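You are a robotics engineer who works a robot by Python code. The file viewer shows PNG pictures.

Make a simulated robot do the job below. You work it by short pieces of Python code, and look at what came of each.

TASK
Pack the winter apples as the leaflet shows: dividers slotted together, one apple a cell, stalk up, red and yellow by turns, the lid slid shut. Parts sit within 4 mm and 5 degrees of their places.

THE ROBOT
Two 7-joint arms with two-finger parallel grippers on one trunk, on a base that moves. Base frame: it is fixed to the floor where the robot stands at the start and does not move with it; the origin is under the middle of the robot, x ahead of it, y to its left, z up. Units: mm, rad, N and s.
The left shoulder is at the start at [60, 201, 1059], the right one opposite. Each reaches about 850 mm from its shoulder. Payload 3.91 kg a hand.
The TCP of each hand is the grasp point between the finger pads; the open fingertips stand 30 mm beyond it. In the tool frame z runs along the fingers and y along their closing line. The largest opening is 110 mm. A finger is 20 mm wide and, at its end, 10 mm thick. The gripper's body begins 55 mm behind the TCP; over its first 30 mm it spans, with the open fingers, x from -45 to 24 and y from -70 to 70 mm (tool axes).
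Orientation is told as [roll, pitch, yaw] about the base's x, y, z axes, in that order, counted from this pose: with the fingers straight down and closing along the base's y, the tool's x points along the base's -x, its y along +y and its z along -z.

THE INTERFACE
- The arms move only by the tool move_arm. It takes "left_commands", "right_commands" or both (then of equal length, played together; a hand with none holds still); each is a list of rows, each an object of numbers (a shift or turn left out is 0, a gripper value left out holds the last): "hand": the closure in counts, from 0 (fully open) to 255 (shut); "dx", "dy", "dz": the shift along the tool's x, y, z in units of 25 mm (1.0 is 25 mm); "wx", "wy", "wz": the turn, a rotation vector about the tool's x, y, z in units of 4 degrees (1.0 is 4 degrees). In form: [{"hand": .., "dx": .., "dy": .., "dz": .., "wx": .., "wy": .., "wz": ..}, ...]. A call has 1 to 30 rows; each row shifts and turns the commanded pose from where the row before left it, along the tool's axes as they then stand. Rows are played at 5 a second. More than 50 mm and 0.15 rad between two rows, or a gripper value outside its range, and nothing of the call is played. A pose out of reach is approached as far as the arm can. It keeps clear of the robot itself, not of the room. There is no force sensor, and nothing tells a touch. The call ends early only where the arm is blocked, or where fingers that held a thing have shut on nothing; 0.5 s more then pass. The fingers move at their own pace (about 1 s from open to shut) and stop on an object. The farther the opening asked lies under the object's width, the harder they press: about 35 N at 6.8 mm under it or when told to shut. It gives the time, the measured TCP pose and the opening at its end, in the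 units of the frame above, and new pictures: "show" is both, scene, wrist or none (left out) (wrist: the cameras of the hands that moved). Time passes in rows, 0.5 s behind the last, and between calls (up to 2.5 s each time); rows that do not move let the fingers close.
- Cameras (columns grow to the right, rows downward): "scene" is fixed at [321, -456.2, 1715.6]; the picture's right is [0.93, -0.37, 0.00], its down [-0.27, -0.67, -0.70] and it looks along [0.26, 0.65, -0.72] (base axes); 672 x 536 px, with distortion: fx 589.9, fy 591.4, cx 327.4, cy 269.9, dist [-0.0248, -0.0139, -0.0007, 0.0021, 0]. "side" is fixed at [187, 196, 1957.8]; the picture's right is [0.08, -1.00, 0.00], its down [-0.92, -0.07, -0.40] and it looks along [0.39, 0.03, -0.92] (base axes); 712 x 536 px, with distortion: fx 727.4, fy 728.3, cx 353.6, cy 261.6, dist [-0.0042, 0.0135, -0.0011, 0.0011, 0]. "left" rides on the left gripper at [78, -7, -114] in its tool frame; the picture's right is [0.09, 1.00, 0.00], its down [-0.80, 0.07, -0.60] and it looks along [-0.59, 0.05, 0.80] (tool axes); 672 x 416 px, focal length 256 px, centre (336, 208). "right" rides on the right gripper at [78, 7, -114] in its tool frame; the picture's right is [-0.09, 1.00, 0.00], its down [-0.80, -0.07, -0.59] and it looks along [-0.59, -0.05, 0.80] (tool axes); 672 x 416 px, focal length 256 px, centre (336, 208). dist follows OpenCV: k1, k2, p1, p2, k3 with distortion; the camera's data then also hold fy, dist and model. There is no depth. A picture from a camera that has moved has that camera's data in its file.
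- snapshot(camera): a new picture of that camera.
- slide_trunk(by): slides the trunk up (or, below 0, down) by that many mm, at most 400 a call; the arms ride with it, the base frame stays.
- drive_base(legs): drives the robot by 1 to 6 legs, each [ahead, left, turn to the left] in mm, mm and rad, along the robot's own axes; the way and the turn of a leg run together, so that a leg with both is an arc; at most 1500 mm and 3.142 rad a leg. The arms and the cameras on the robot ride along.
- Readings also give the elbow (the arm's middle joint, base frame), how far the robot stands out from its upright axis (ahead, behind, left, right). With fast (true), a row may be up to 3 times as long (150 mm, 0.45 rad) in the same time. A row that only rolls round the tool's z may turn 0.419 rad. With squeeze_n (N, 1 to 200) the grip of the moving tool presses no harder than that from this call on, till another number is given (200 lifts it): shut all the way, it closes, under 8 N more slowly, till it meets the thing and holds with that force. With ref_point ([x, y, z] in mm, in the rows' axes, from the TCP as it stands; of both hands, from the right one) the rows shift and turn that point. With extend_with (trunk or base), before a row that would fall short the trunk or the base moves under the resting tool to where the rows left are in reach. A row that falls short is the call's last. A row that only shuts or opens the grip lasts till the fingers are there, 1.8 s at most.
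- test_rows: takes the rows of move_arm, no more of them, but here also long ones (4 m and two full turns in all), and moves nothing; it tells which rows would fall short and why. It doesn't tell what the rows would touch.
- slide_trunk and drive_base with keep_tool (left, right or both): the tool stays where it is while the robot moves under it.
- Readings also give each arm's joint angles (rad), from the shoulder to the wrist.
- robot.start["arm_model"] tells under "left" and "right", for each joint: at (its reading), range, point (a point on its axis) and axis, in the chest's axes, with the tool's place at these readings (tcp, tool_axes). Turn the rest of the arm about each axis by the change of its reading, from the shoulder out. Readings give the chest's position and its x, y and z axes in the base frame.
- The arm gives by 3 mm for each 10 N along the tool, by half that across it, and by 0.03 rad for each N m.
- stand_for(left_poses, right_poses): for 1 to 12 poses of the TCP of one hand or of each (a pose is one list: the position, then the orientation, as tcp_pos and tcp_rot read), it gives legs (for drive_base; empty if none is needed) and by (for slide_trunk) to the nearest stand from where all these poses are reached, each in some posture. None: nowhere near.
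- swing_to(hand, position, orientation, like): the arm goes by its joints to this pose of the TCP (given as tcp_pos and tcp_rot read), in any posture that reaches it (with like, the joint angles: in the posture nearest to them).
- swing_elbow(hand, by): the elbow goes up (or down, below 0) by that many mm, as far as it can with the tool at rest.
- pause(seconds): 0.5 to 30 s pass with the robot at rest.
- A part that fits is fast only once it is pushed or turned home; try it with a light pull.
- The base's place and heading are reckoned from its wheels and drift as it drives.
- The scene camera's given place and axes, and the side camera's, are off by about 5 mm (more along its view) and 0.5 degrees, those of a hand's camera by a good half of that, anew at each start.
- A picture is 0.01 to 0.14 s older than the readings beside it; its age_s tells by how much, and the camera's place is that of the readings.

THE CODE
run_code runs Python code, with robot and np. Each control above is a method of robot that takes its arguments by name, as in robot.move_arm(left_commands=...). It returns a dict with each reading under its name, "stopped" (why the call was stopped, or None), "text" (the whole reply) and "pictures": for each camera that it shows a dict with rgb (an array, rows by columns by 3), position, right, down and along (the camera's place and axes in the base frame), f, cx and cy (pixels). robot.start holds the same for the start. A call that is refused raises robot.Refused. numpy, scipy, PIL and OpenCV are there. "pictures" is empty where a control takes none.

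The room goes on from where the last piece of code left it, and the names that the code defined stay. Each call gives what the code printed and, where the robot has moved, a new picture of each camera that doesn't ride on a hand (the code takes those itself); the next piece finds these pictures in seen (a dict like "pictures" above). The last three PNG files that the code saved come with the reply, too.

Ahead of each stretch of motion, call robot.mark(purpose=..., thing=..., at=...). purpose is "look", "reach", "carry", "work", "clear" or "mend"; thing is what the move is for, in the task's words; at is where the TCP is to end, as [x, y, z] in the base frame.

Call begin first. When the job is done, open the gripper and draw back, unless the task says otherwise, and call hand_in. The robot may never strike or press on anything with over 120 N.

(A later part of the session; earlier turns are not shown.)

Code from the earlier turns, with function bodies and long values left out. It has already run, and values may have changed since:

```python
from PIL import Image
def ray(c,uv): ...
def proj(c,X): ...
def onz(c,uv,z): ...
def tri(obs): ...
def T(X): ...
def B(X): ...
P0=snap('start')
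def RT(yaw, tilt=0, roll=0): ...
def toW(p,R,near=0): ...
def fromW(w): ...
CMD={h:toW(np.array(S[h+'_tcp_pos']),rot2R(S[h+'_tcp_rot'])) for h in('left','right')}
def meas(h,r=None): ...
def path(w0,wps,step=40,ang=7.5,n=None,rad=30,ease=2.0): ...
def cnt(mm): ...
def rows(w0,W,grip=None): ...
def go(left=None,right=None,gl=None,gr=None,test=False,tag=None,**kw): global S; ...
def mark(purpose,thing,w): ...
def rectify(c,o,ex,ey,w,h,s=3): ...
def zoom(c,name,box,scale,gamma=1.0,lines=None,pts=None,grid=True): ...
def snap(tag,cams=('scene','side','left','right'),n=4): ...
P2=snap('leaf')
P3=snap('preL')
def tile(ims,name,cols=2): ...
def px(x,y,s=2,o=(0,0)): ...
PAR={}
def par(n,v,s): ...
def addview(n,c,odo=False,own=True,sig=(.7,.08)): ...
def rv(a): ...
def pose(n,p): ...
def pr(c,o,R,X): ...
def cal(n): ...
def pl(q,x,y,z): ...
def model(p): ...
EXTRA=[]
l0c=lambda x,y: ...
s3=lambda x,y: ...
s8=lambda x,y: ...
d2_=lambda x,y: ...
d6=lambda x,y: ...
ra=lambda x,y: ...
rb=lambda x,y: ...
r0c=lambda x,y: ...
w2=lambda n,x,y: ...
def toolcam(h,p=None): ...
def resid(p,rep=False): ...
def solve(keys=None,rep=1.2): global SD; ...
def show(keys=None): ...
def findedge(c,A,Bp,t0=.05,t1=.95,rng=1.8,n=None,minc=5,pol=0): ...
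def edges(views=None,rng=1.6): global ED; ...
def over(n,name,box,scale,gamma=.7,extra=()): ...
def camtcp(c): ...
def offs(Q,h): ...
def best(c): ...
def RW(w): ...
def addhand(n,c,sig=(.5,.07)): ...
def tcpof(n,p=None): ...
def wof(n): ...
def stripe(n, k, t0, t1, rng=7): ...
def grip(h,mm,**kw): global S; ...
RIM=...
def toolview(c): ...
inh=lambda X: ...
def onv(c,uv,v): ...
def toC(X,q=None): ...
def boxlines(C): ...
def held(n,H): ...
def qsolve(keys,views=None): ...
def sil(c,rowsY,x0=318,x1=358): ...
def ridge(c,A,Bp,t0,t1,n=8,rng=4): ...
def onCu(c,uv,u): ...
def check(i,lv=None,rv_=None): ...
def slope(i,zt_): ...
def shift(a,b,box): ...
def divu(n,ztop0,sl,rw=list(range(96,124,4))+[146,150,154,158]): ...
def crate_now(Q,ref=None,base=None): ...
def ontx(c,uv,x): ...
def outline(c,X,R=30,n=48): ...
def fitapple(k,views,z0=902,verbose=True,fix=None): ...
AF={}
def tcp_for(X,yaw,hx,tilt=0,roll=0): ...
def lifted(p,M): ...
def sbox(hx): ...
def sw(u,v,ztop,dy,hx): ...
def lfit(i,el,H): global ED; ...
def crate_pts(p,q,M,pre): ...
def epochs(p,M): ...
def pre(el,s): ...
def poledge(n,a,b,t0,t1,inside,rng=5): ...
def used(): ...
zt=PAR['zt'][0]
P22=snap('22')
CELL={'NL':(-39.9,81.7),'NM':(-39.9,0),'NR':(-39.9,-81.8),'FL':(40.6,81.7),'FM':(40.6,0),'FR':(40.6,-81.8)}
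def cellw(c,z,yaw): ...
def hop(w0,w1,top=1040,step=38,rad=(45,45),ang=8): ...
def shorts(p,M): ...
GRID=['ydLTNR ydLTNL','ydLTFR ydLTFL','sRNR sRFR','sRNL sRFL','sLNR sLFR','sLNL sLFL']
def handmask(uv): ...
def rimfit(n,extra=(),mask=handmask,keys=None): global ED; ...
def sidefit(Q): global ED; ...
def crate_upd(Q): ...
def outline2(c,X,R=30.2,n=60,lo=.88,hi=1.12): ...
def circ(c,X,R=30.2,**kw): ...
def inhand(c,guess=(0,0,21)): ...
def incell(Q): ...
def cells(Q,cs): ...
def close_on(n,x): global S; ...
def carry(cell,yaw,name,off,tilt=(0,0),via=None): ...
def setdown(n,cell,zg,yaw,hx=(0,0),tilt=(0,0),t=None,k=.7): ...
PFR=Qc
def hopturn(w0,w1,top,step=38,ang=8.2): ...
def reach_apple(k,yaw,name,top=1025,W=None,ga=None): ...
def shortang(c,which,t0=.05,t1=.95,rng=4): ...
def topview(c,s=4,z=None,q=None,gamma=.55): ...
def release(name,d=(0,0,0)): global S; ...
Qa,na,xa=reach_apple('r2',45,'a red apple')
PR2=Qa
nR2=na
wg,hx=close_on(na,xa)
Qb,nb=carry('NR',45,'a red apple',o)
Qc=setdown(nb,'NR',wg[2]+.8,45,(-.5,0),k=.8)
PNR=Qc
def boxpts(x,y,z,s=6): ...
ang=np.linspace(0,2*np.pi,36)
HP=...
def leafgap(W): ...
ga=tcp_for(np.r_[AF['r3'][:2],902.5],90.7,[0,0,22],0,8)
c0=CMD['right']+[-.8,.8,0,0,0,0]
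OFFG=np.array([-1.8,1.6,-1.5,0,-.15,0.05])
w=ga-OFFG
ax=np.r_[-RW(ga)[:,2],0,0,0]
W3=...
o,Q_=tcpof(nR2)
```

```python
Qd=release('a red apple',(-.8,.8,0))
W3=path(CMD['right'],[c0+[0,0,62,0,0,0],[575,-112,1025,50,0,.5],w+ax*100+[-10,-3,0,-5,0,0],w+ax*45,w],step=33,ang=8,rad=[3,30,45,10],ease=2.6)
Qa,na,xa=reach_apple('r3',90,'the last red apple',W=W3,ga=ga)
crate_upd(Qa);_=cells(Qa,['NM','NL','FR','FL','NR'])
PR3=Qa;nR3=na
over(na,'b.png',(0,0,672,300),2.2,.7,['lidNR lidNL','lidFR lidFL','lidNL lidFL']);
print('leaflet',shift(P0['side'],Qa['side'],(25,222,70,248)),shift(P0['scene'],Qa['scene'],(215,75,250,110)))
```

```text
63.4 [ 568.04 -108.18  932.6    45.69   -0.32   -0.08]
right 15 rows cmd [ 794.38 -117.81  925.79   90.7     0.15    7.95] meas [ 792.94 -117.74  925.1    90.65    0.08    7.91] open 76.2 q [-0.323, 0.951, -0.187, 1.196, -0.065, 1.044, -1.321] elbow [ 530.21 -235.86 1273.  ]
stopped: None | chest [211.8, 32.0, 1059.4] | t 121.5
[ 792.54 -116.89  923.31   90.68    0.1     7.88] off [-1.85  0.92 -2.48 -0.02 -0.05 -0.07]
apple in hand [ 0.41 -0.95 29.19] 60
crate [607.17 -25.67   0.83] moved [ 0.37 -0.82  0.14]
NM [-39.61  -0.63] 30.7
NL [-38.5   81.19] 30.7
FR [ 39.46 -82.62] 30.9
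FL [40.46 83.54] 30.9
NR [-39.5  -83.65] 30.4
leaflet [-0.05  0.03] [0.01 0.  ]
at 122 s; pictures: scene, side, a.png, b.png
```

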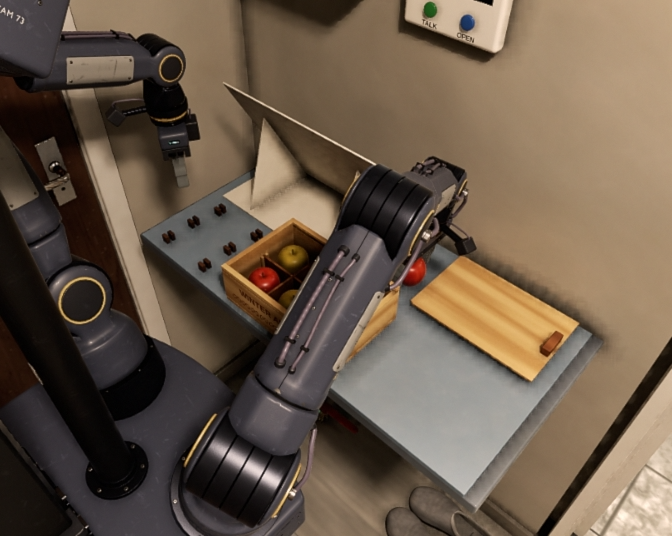

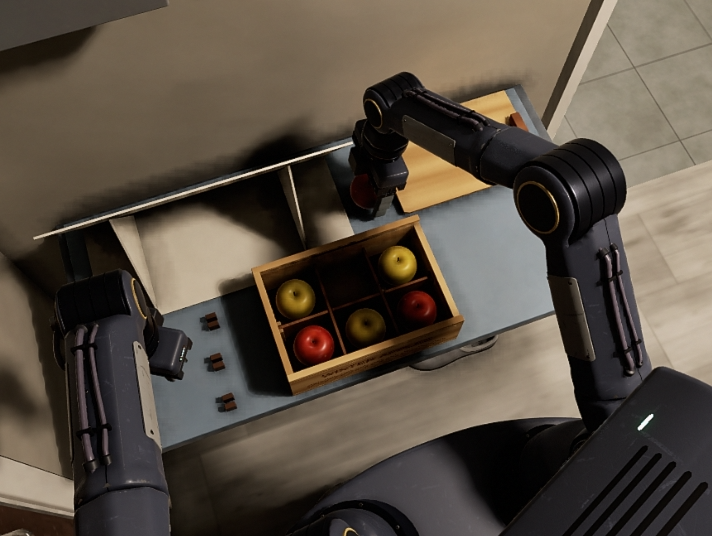

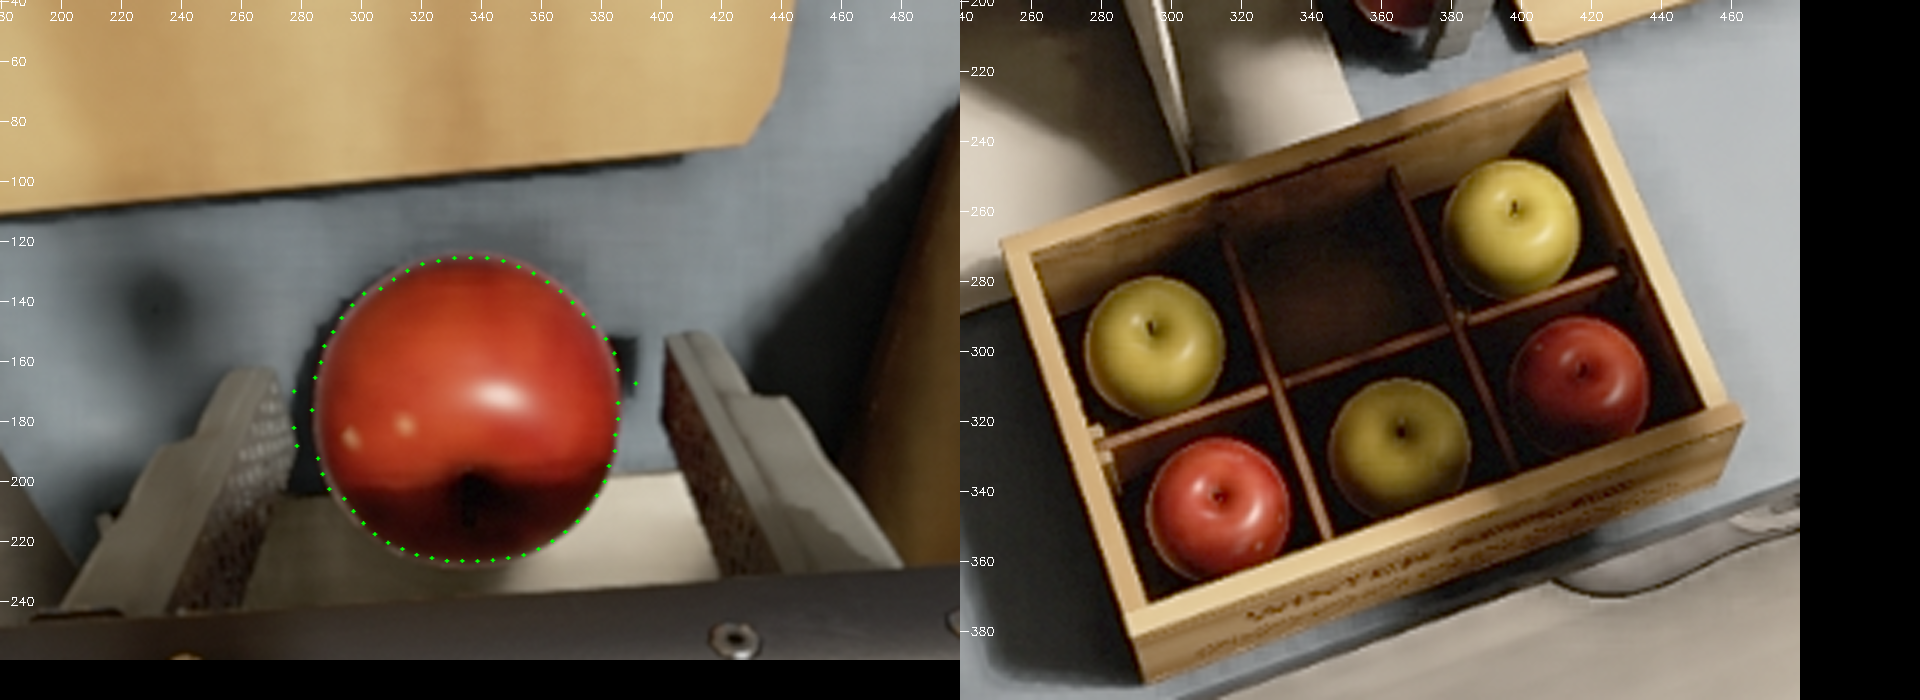

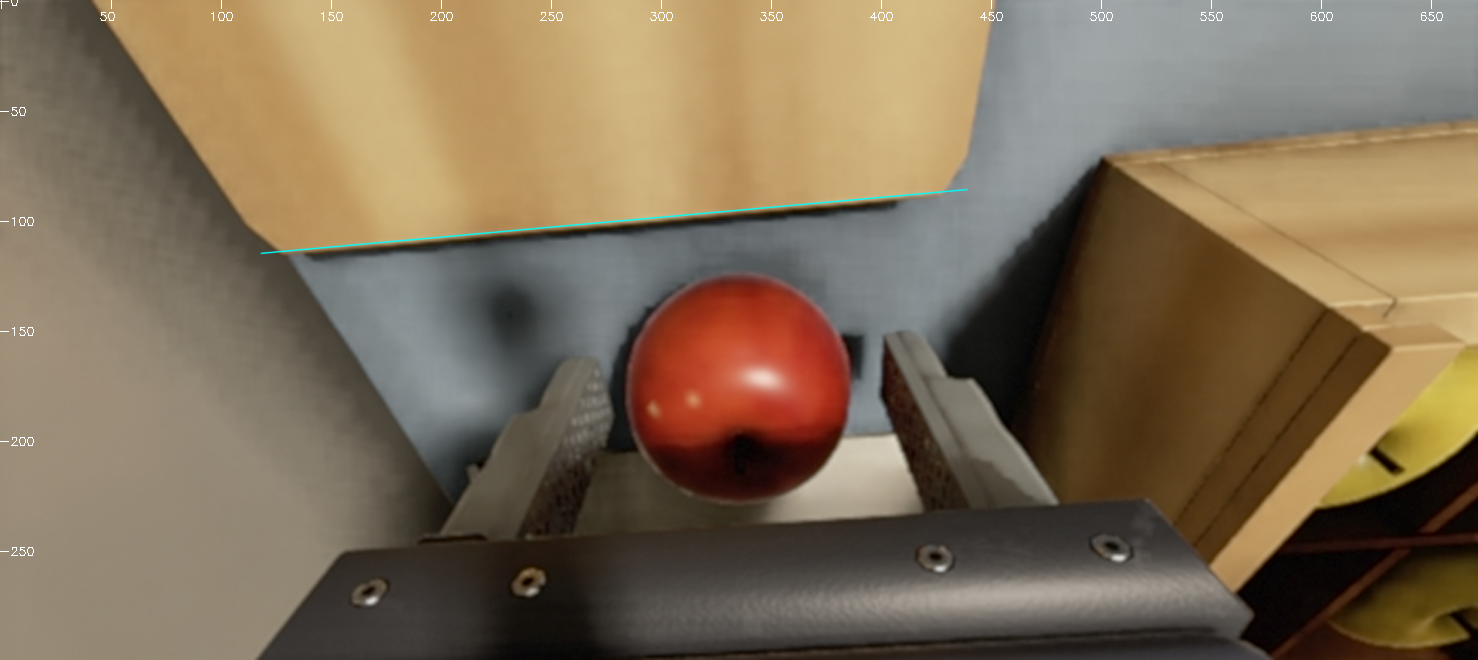

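```python
wg,hx=close_on(na,xa)
CELL['FM']=(41.7,.2);TL=(5.62,5.58)
def via(t):
    c0=CMD['right'];ax=np.r_[-RW(c0)[:,2],0,0,0];t=t+[-2.0,-2.0,0,0,0,0];b=t.copy();b[2]=1043
    W=path(c0,[c0+ax*118,[655,-128,1045,58,4.3,6.8],b,t],step=35,ang=8,rad=[35,40,40]);print(leafgap(W));return W
Qb,nb=carry('FM',45,'the last red apple',np.array([-2.4,1.4,-1.0]),tilt=TL,via=via)
print(inhand(Qb['right'],(0,0,21))[0],'apple at',toC(held(nb,[[-.5,0,21.5]])[0]))
Image.fromarray(topview(cal(nb),3)).save('b.png')
```

```text
opening 57.0 [ 793.63 -116.86  924.53   90.63    0.02    7.89] off [-0.75  0.95 -1.25 -0.07 -0.13 -0.06] apple [-1.79  0.07 29.31] None
[14. 17. 21. 25. 26. 30. 38. 50. 53. 51. 48. 54. 61. 59.]
right 14 rows cmd [648.01 -29.11 971.    45.83   5.62   5.58] meas [645.51 -29.78 969.7   46.05   5.4    5.55] open 57.0 q [-0.817, 0.702, -0.354, 1.705, -0.058, 0.813, -0.225] elbow [ 415.58 -193.57 1354.5 ]
stopped: None | chest [212.9, 32.7, 1058.2] | t 126.8
r52 fit [('cTFR', 26, 0.0), ('cINR', 30, 0.0), ('cTNR', 11, -0.1), ('cTNL', 14, 0.1)] [-1.01 -0.49  0.46 -0.02  0.01  0.02]
[ 38.25  -3.76 968.94] wanted (41.7, 0.2) [645.47 -28.87 968.94  45.93   5.38   5.47] off [-2.54  0.24 -2.06  0.1  -0.24 -0.11]
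[-0.6   0.15 30.22] apple at [ 40.64  -1.39 947.7 ]
at 127 s; pictures: scene, side, a.png, b.png
```

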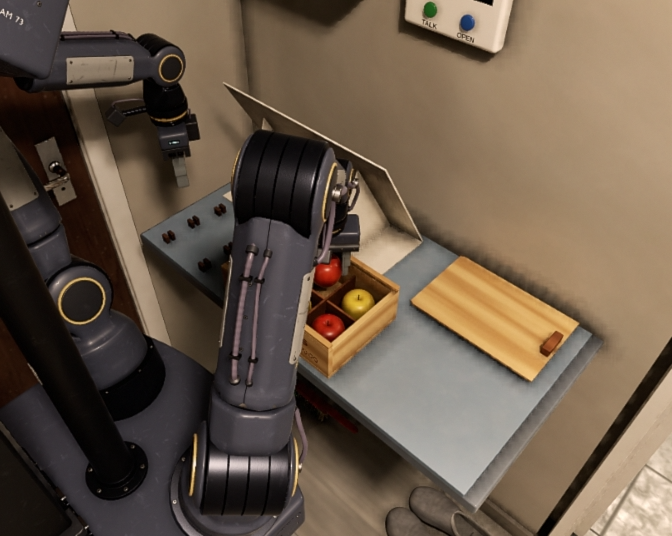

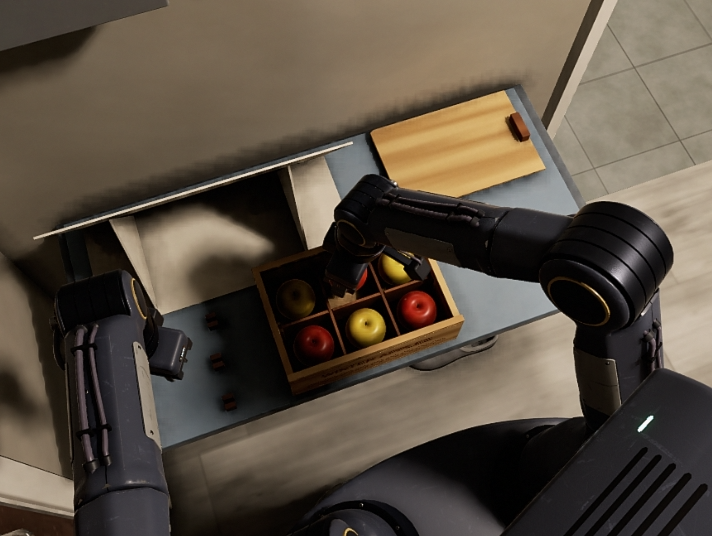

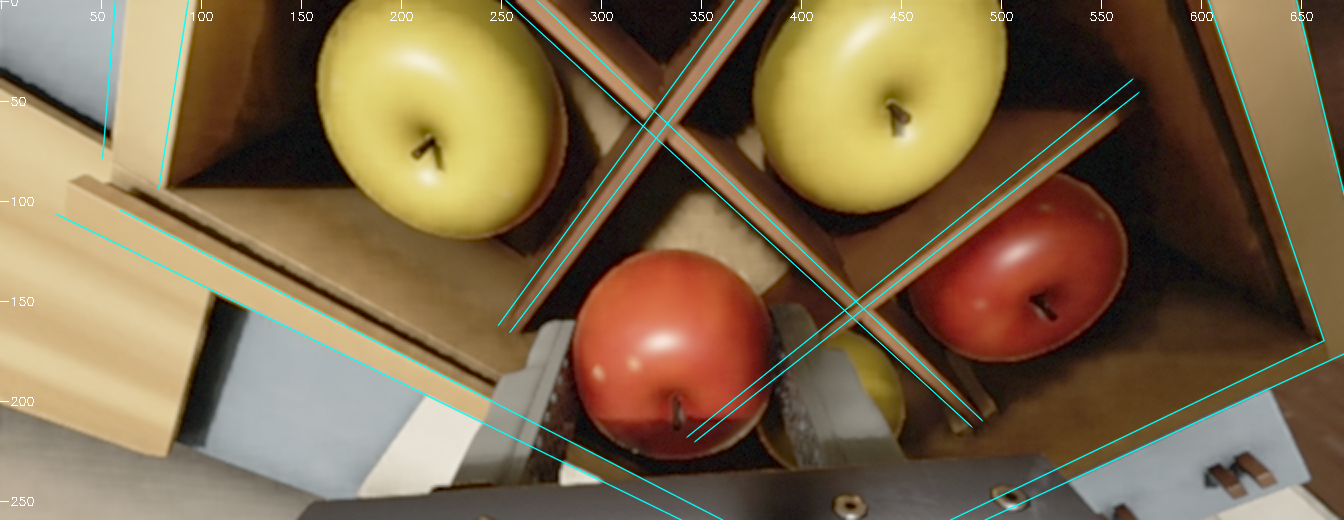

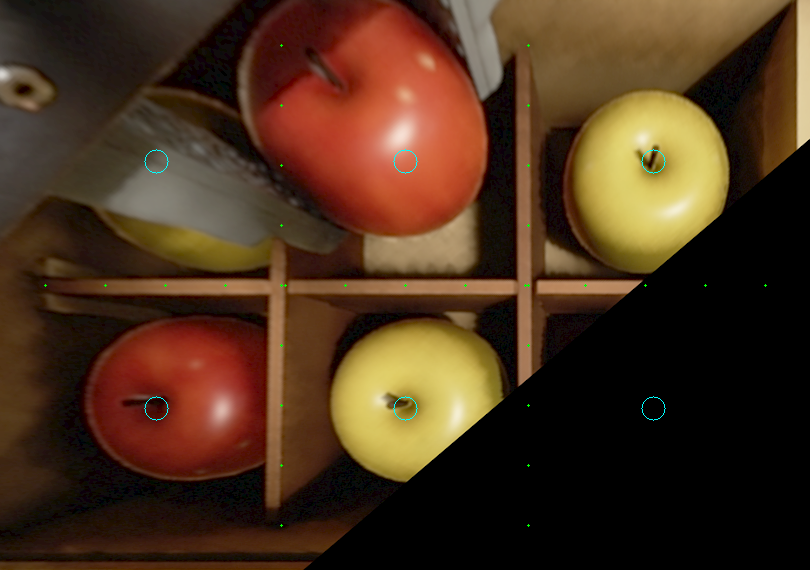

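```python
w=CMD['right']+[.6,2.5,-37,0,0,0]
go(right=np.array([w+[0,0,37*f,0,0,0] for f in(.96,.82,.58,.33,.13,.03,0)]),tag='setFM')
Qc=snap('set',('right','side'));b=best(Qc['right']);print('at',toC(b[:3]+PAR['armR']),'give',(b-CMD['right'])[2].round(1));nFM,pp=incell(Qc);PFM=Qc
over(nFM,'a.png',(0,0,672,260),2,.5,RIM[:8]+GRID)
Image.fromarray(topview(cal(nFM),3)).save('b.png')
```

```text
right 7 rows cmd [648.61 -26.61 934.    45.83   5.62   5.58] meas [647.01 -25.19 932.5   46.04   5.48   5.47] open 57.0 q [-0.789, 0.773, -0.339, 1.73, -0.051, 0.714, -0.229] elbow [ 433.75 -183.07 1341.1 ]
stopped: None | chest [212.9, 32.7, 1058.2] | t 128.5
at [ 40.24   0.62 931.88] give -1.3
r53 fit [('cTFR', 21, 0.0)] [ 0.15  0.    0.25 -0.   -0.01  0.  ]
tcp [ 40.4    0.62 932.12] apple [43.6   3.94] 30.2
at 129 s; pictures: scene, side, a.png, b.png
```

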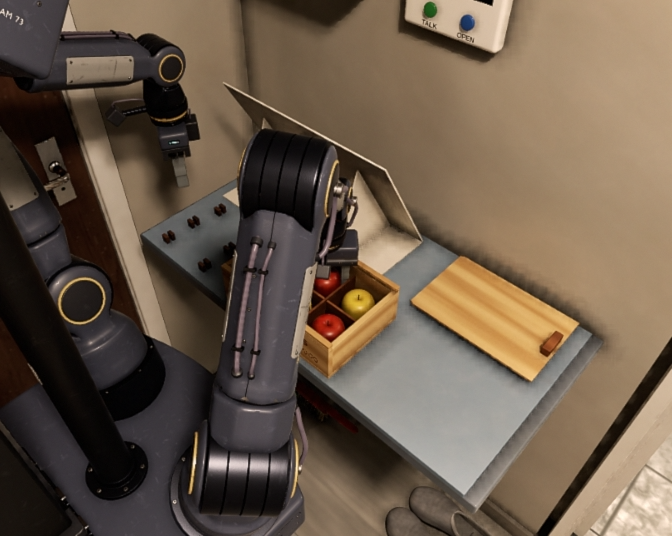

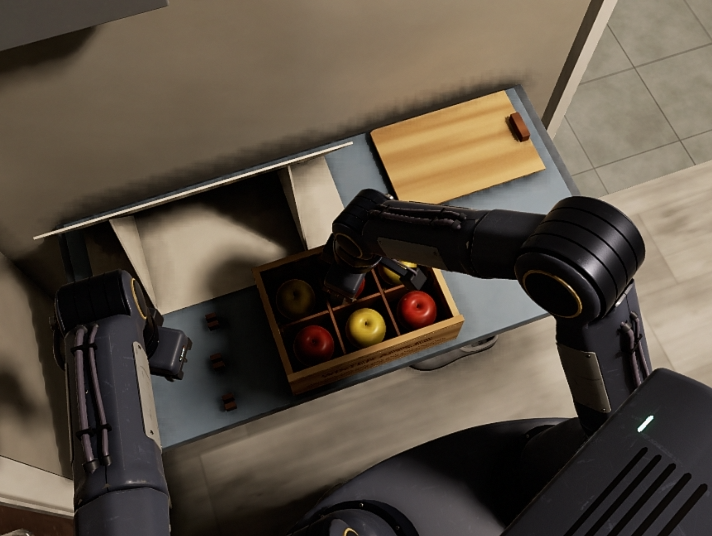

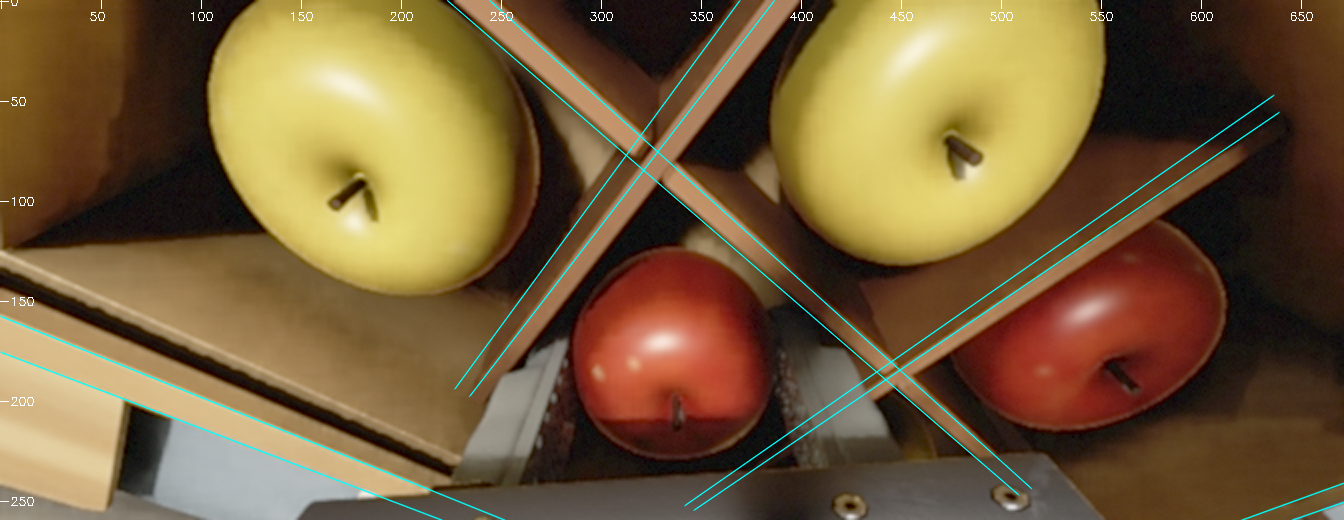

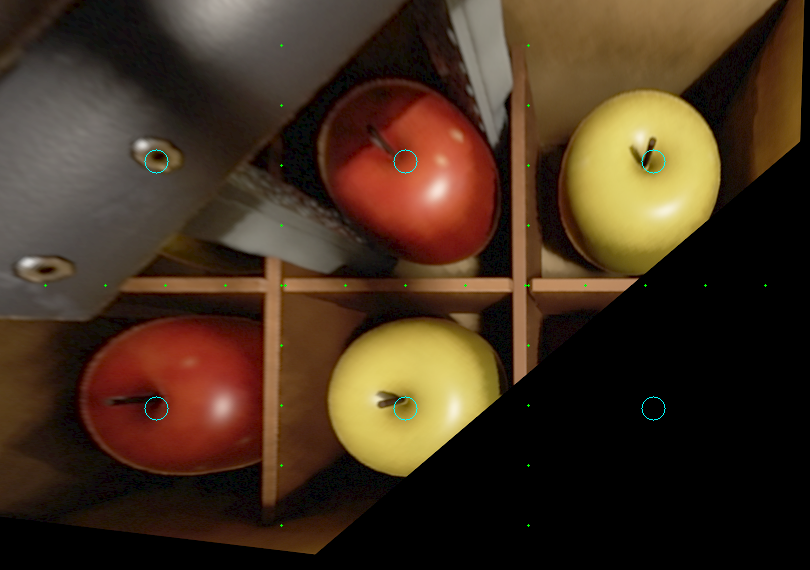

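```python
go(right=[CMD['right']+[-1.3,-.6,-.5,0,0,0]],tag='setFM2')
Qd=release('the last red apple')
tile([zoom(PR3['right'],None,(570,110,672,190),8,.8),zoom(Qb['right'],None,(15,60,117,140),8,.8),zoom(P22['side'],None,(490,95,550,155),11,.8),zoom(P22['scene'],None,(522,315,582,375),11,.8)],'a.png')
tile([zoom(P2['left'],None,(620,95,672,160),10,.6),zoom(P2['right'],None,(150,185,210,235),12,.7),zoom(P3['left'],None,(195,225,245,255),14,.5),zoom(PFR['right'],None,(0,80,70,150),9,.8)],'b.png')
```

```text
right 1 rows cmd [647.31 -27.21 933.5   45.83   5.62   5.58] meas [645.02 -26.71 933.    46.03   5.56   5.55] open 57.0 q [-0.792, 0.771, -0.339, 1.737, -0.051, 0.71, -0.225] elbow [ 432.55 -181.11 1343.8 ]
stopped: None | chest [212.9, 32.7, 1058.2] | t 129.2
right opening 62.0 meas [644.92 -26.44 932.5   46.05   5.4    5.55] None
at 130 s; pictures: scene, side, a.png, b.png
```

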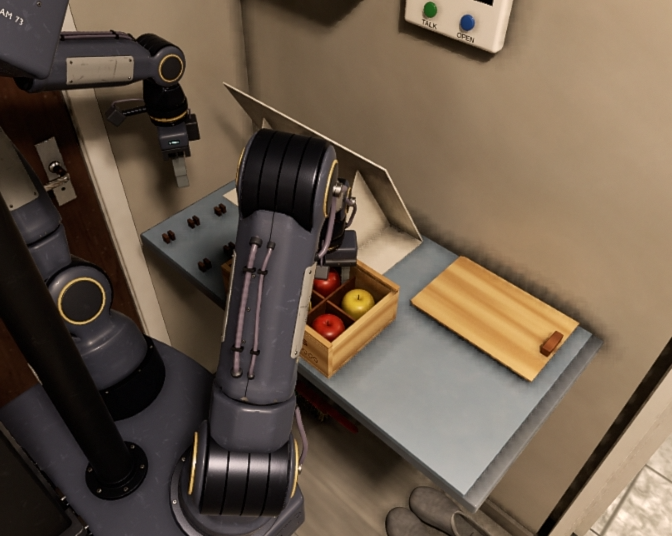

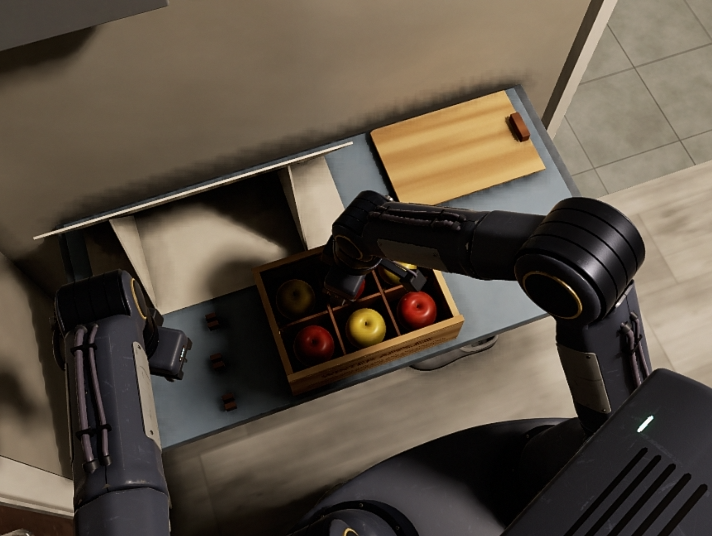

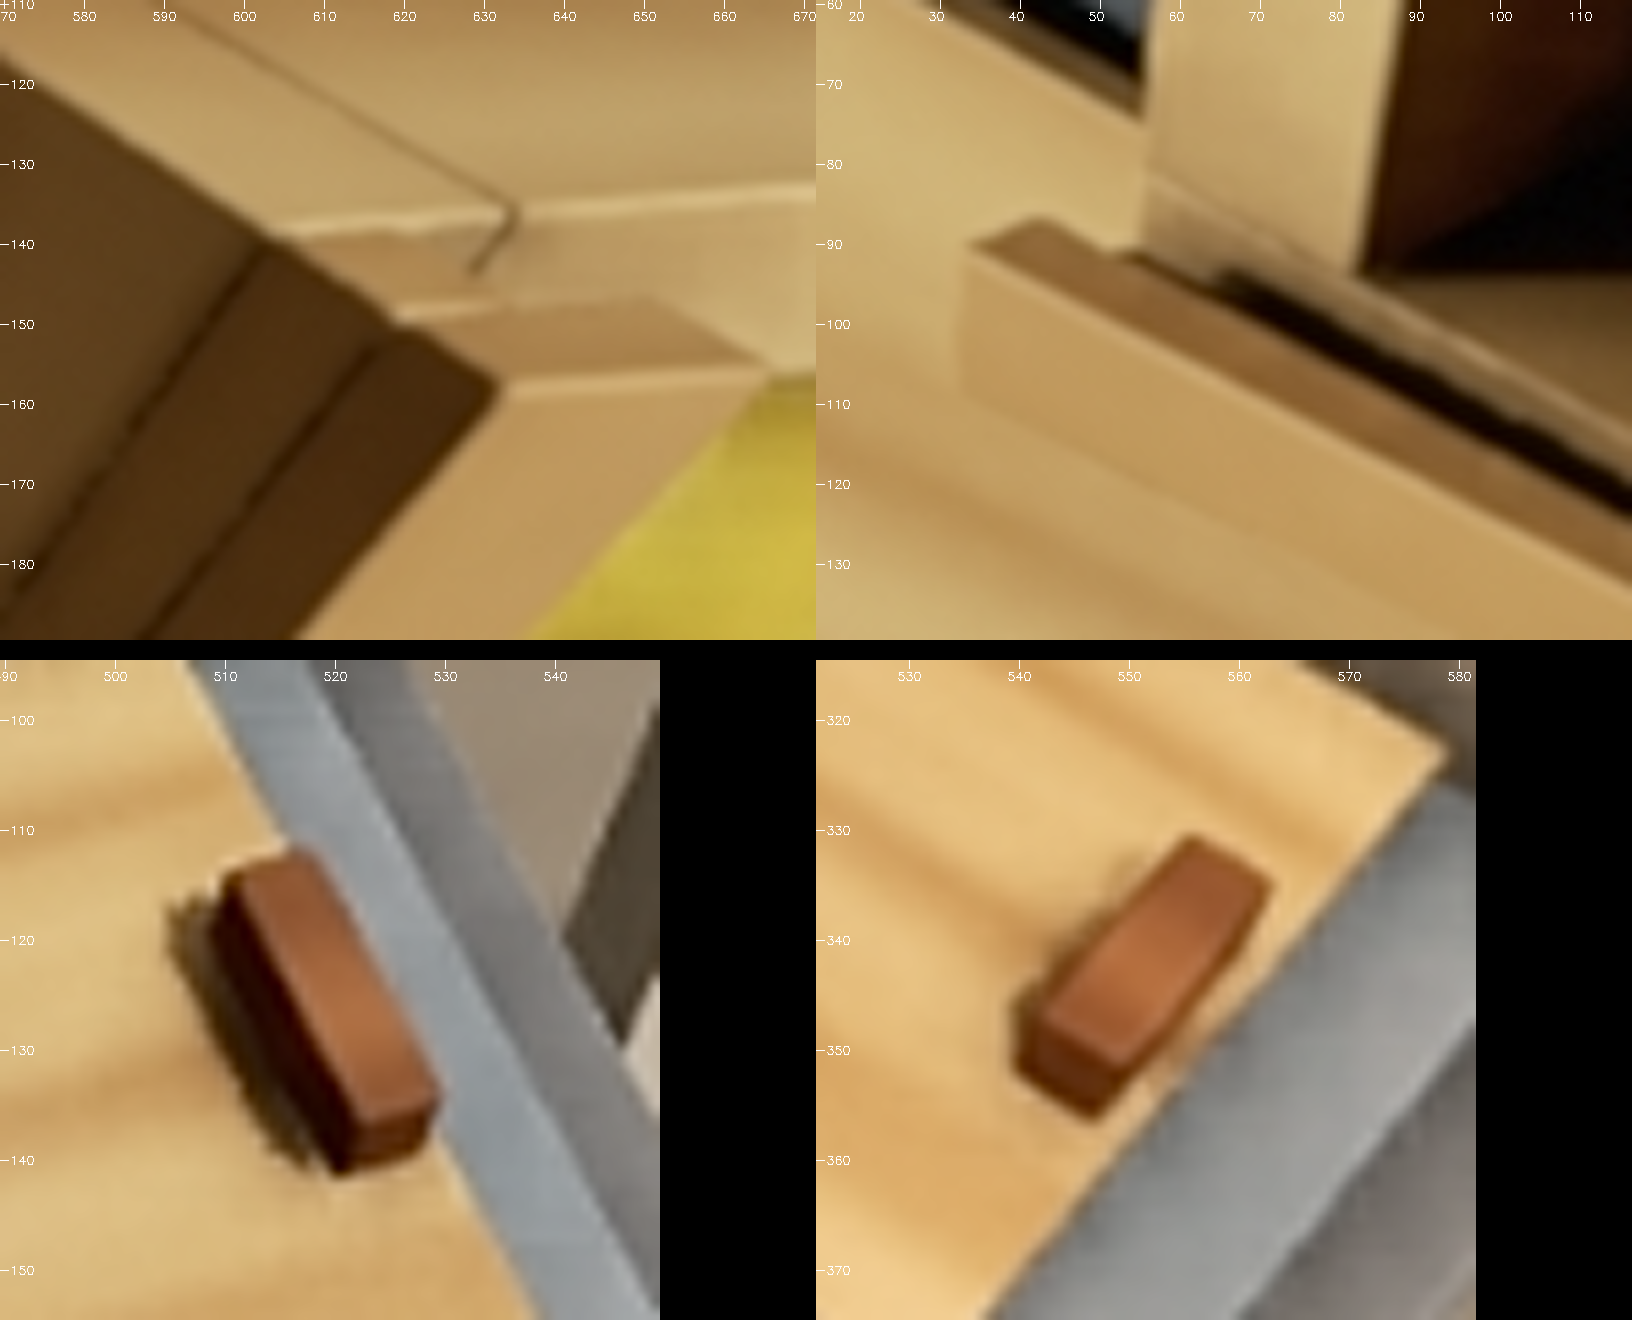

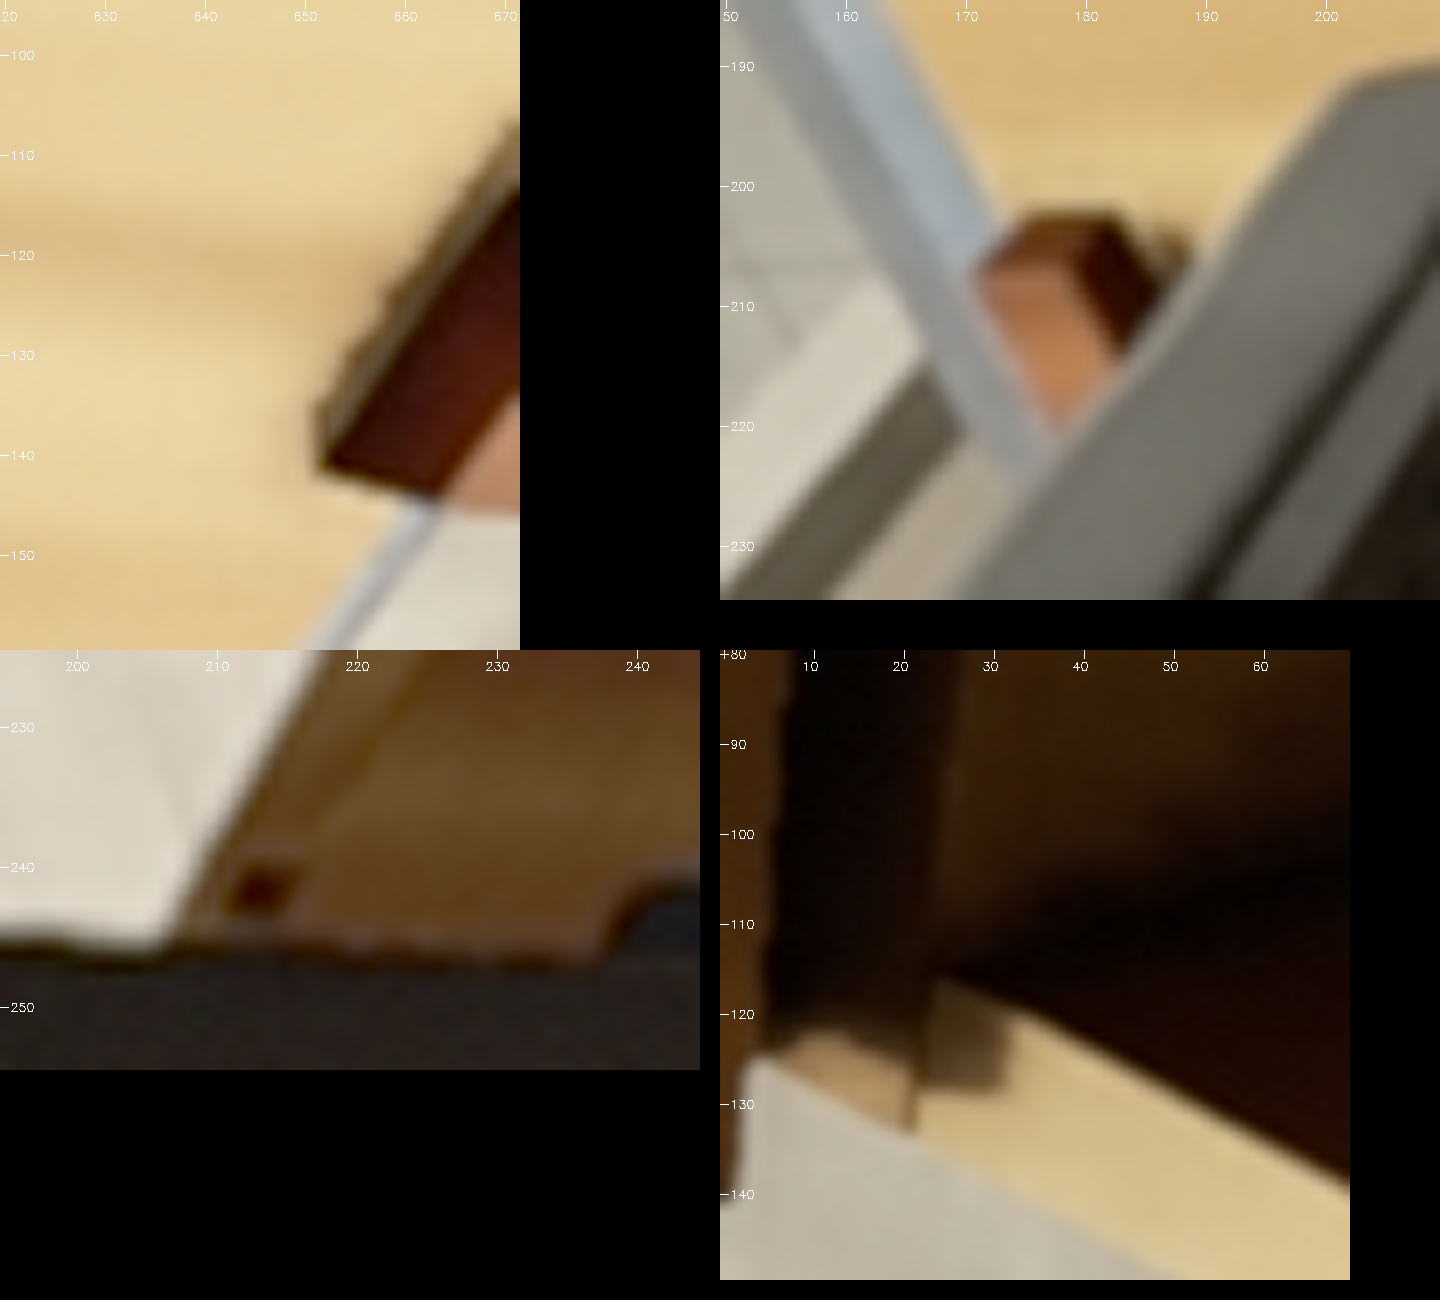

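```python
def onCv(c,uv,v,q=None):
    o,d=ray(c,uv);a=toC(T(o),q);b=toC(T(o+d),q)-a;return a+b*(v-a[1])/b[1]
c=cal(nR3)
for nm,p in[('groove bottom',(268,232)),('groove top',(396,320)),('top',(502,385)),('top inner',(775,372)),('lip under inner',(645,295)),('seam',(517,205)),('groove side',(405,232))]:
    uv=px(*p,8,(570,110));print(nm,onCu(c,uv,90.4),onCv(c,uv,-132.6))
print('foot',onCu(c,px(1101,157,2.2),90.4))
zl=zt+PAR['lid'][3]
for p in[(966,157),(945,193),(248,226),(280,254)]: print('chamfer',toC(T(onz(c,px(*p,2.2),zl)),PAR['lid']))
sdp=lambda x,y:(cal('sd0'),px(x,y-660,11,(490,95)));scp=lambda x,y:(cal('sc0'),px(x-816,y-660,11,(522,315)));r2p=lambda x,y:(cal('r2'),px(x-720,y,12,(150,185)));l2p=lambda x,y:(cal('l2'),px(x,y,10,(620,95)))
for nm,o in{'TNL':[sdp(358,1122),scp(1036,1022),r2p(1068,268),l2p(440,503)],'TNR':[sdp(441,1096),scp(1122,1070),r2p(972,272)],'TFL':[sdp(230,870),scp(1190,832)],'TFR':[sdp(308,843),scp(1274,880)],
 'BNL':[sdp(338,1178),scp(1016,1076),r2p(1110,212),l2p(318,465)],'BNR':[sdp(420,1152),scp(1095,1124),r2p(1030,214)]}.items():
    X,e=tri(o);print(nm,T(X),toC(T(X),PAR['lid']),np.abs(e).max())
print(PAR['lid'],PAR['ld'],zl)
tile([zoom(PNR['right'],None,(0,160,130,240),6,.6),zoom(PFM['right'],None,(0,170,130,265),6,.6)],'a.png')
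```

```text
groove bottom [  90.4  -131.18  944.82] [  92.81 -132.6   946.97]
groove top [  90.4  -131.08  951.66] [  92.96 -132.6   953.75]
top [  90.4  -131.24  956.58] [  92.71 -132.6   958.33]
top inner [  90.4  -136.24  963.42] [  83.58 -132.6   958.79]
lip under inner [  90.4  -136.25  958.42] [  83.56 -132.6   953.39]
seam [  90.4  -136.66  952.63] [  82.72 -132.6   946.47]
groove side [  90.4  -133.9   949.72] [  88.07 -132.6   947.77]
foot [  90.4  -130.87  870.8 ]
chamfer [-83.23 120.44 887.98]
chamfer [-79.89 127.76 887.98]
chamfer [ 83.24 120.9  887.98]
chamfer [ 80.19 128.01 887.98]
TNL [ 800.7  -391.59  904.72] [ -24.12 -108.56  904.72] 1.0
TNR [ 801.04 -405.59  904.23] [ -23.93 -122.55  904.23] 0.2
TFL [ 848.03 -390.41  906.74] [  23.22 -107.86  906.74] 0.3
TFR [ 849.34 -404.51  905.73] [  24.38 -121.98  905.73] 0.2
BNL [ 801.23 -392.04  889.56] [ -23.6  -109.01  889.56] 0.8
BNR [ 800.93 -405.18  889.81] [ -24.03 -122.15  889.81] 0.2
[ 823.7  -282.79    0.59   15.46] [ 84.73 127.32   5.  ] 887.977758169904
at 130 s; pictures: a.png
```

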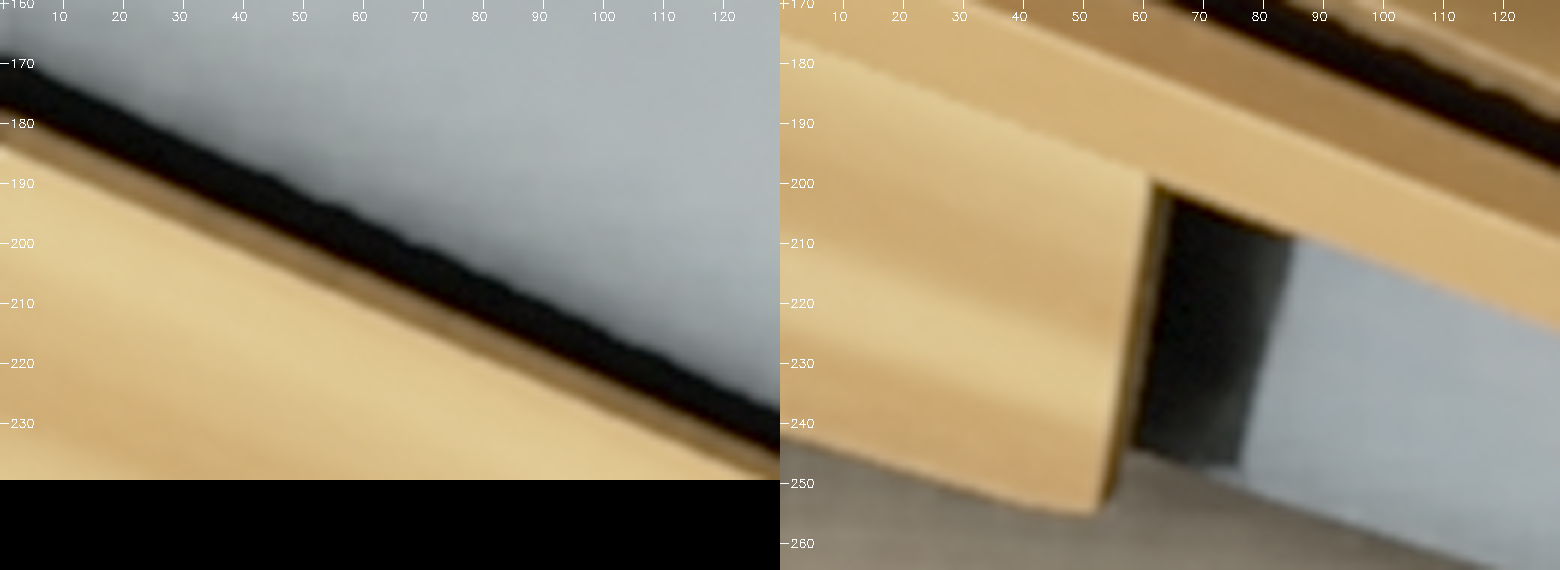

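```python
gh=np.r_[pl(PAR['lid'],0,-115.3,921.5),PAR['lid'][2],0,0];OFFG=np.array([-1.6,1.0,-1.6,0,-.15,0]);w=gh-OFFG;c0=CMD['right']
W4=path(c0,[c0+[0,0,62,0,0,0],[648,-36,1025,44,5,5],[690,-170,1025,30,3,3],w+[-12,20,85,3,0,0],w+[0,0,35,0,0,0],w],step=36,ang=8,rad=[3,30,60,45,8],ease=2.8)
print(leafgap(W4));print(W4[:,:4])
mark('reach','the lid',gh)
go(right=W4,gr={int(np.argmax(W4[:,2]>1010)):34},tag='atlid')
PH=snap('lid');addhand('rh',PH['right'],sig=(.9,.08));offs(PH,'right');print(wof('rh'))
crate_upd(PH);pp=cells(PH,list(CELL))
par('hd',[0,-115.3,24,7,16.3],[1,1,1,.5,1]);par('lt',[0,0],.5)
def lidpts(p,M):
    q=p['lid'];z=p['zt'][0]+q[3];t=np.radians(p['lt']);f=lambda x,y,dz=0:pl(q,x,y,z+dz+t[0]*x+t[1]*y);h=p['hd']
    for a,su in(('N',-1),('F',1)):
        for b,sv in(('R',-1),('L',1)):
            M['lid'+a+b]=f(su*p['ld'][0],sv*p['ld'][1]);M['lidB'+a+b]=f(su*p['ld'][0],sv*p['ld'][1],-p['ld'][2])
            M['hT'+a+b]=f(h[0]+su*h[2],h[1]+sv*h[3],h[4]);M['hB'+a+b]=f(h[0]+su*h[2],h[1]+sv*h[3])
EXTRA.append(lidpts)
LIDE=['lidNR lidNL','lidBNR lidBNL','lidNR lidFR','lidFR lidFL','hTNR hTNL','hBNR hBNL','hTNR hTFR','hTNL hTFL','hTFR hTFL']
over('rh','a.png',(0,0,672,416),2,.7,LIDE)
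Image.fromarray(topview(cal(PH['side']),4)).save('b.png')
```

```text
[ 60.  58.  60.  50.  42.  47.  56.  66.  87. 104. 130. 158. 187. 218. 248. 266. 274. 274. 274.]
[[ 647.31  -27.21  939.61   45.83]
 [ 647.31  -27.21  957.94   45.83]
 [ 647.31  -27.21  988.48   45.83]
 [ 649.2   -38.57 1019.37   43.91]
 [ 658.79  -70.43 1025.     40.4 ]
 [ 669.02 -103.08 1025.     36.99]
 [ 679.81 -135.54 1024.83   33.55]
 [ 692.62 -167.24 1024.     30.02]
 [ 707.51 -197.99 1022.49   26.4 ]
 [ 724.35 -227.69 1020.34   22.71]
 [ 741.81 -257.01 1017.97   19.01]
 [ 759.27 -286.33 1015.6    15.31]
 [ 776.72 -315.66 1013.23   11.6 ]
 [ 794.18 -344.97 1010.73    7.9 ]
 [ 810.97 -373.16 1001.85    4.28]
 [ 822.09 -391.75  976.44    1.69]
 [ 826.49 -399.09  947.54    0.59]
 [ 826.49 -399.09  929.21    0.59]
 [ 826.49 -399.09  923.1     0.59]]
right 19 rows cmd [ 826.49 -399.09  923.1     0.59    0.15    0.  ] meas [ 825.72 -396.86  921.9     0.42    0.11    0.12] open 33.7 q [-0.035, 0.963, -0.56, 0.965, 0.127, 1.19, -0.314] elbow [ 547.74 -312.5  1242.8 ]
stopped: None | chest [213.4, 31.6, 1059.4] | t 135.0
lid right read [-0.77  2.23 -1.2  -0.17 -0.04  0.12] cam [ 0.93  1.53 -1.8  -0.31 -0.08  0.04] fk [-1.22  1.59 -0.19 -0.16 -0.11  0.13]
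[ 826.56 -395.76  920.8     0.35    0.07    0.05]
crate [607.09 -25.55   0.88] moved [ 0.29 -0.7   0.18]
NL [-38.64  81.03] 30.8
NM [-39.6   -0.71] 30.7
NR [-40.09 -83.2 ] 30.9
FL [40.53 83.37] 30.9
FM [41.11  3.13] 31.0
FR [ 39.52 -82.85] 30.9
at 135 s; pictures: scene, side, a.png, b.png
```

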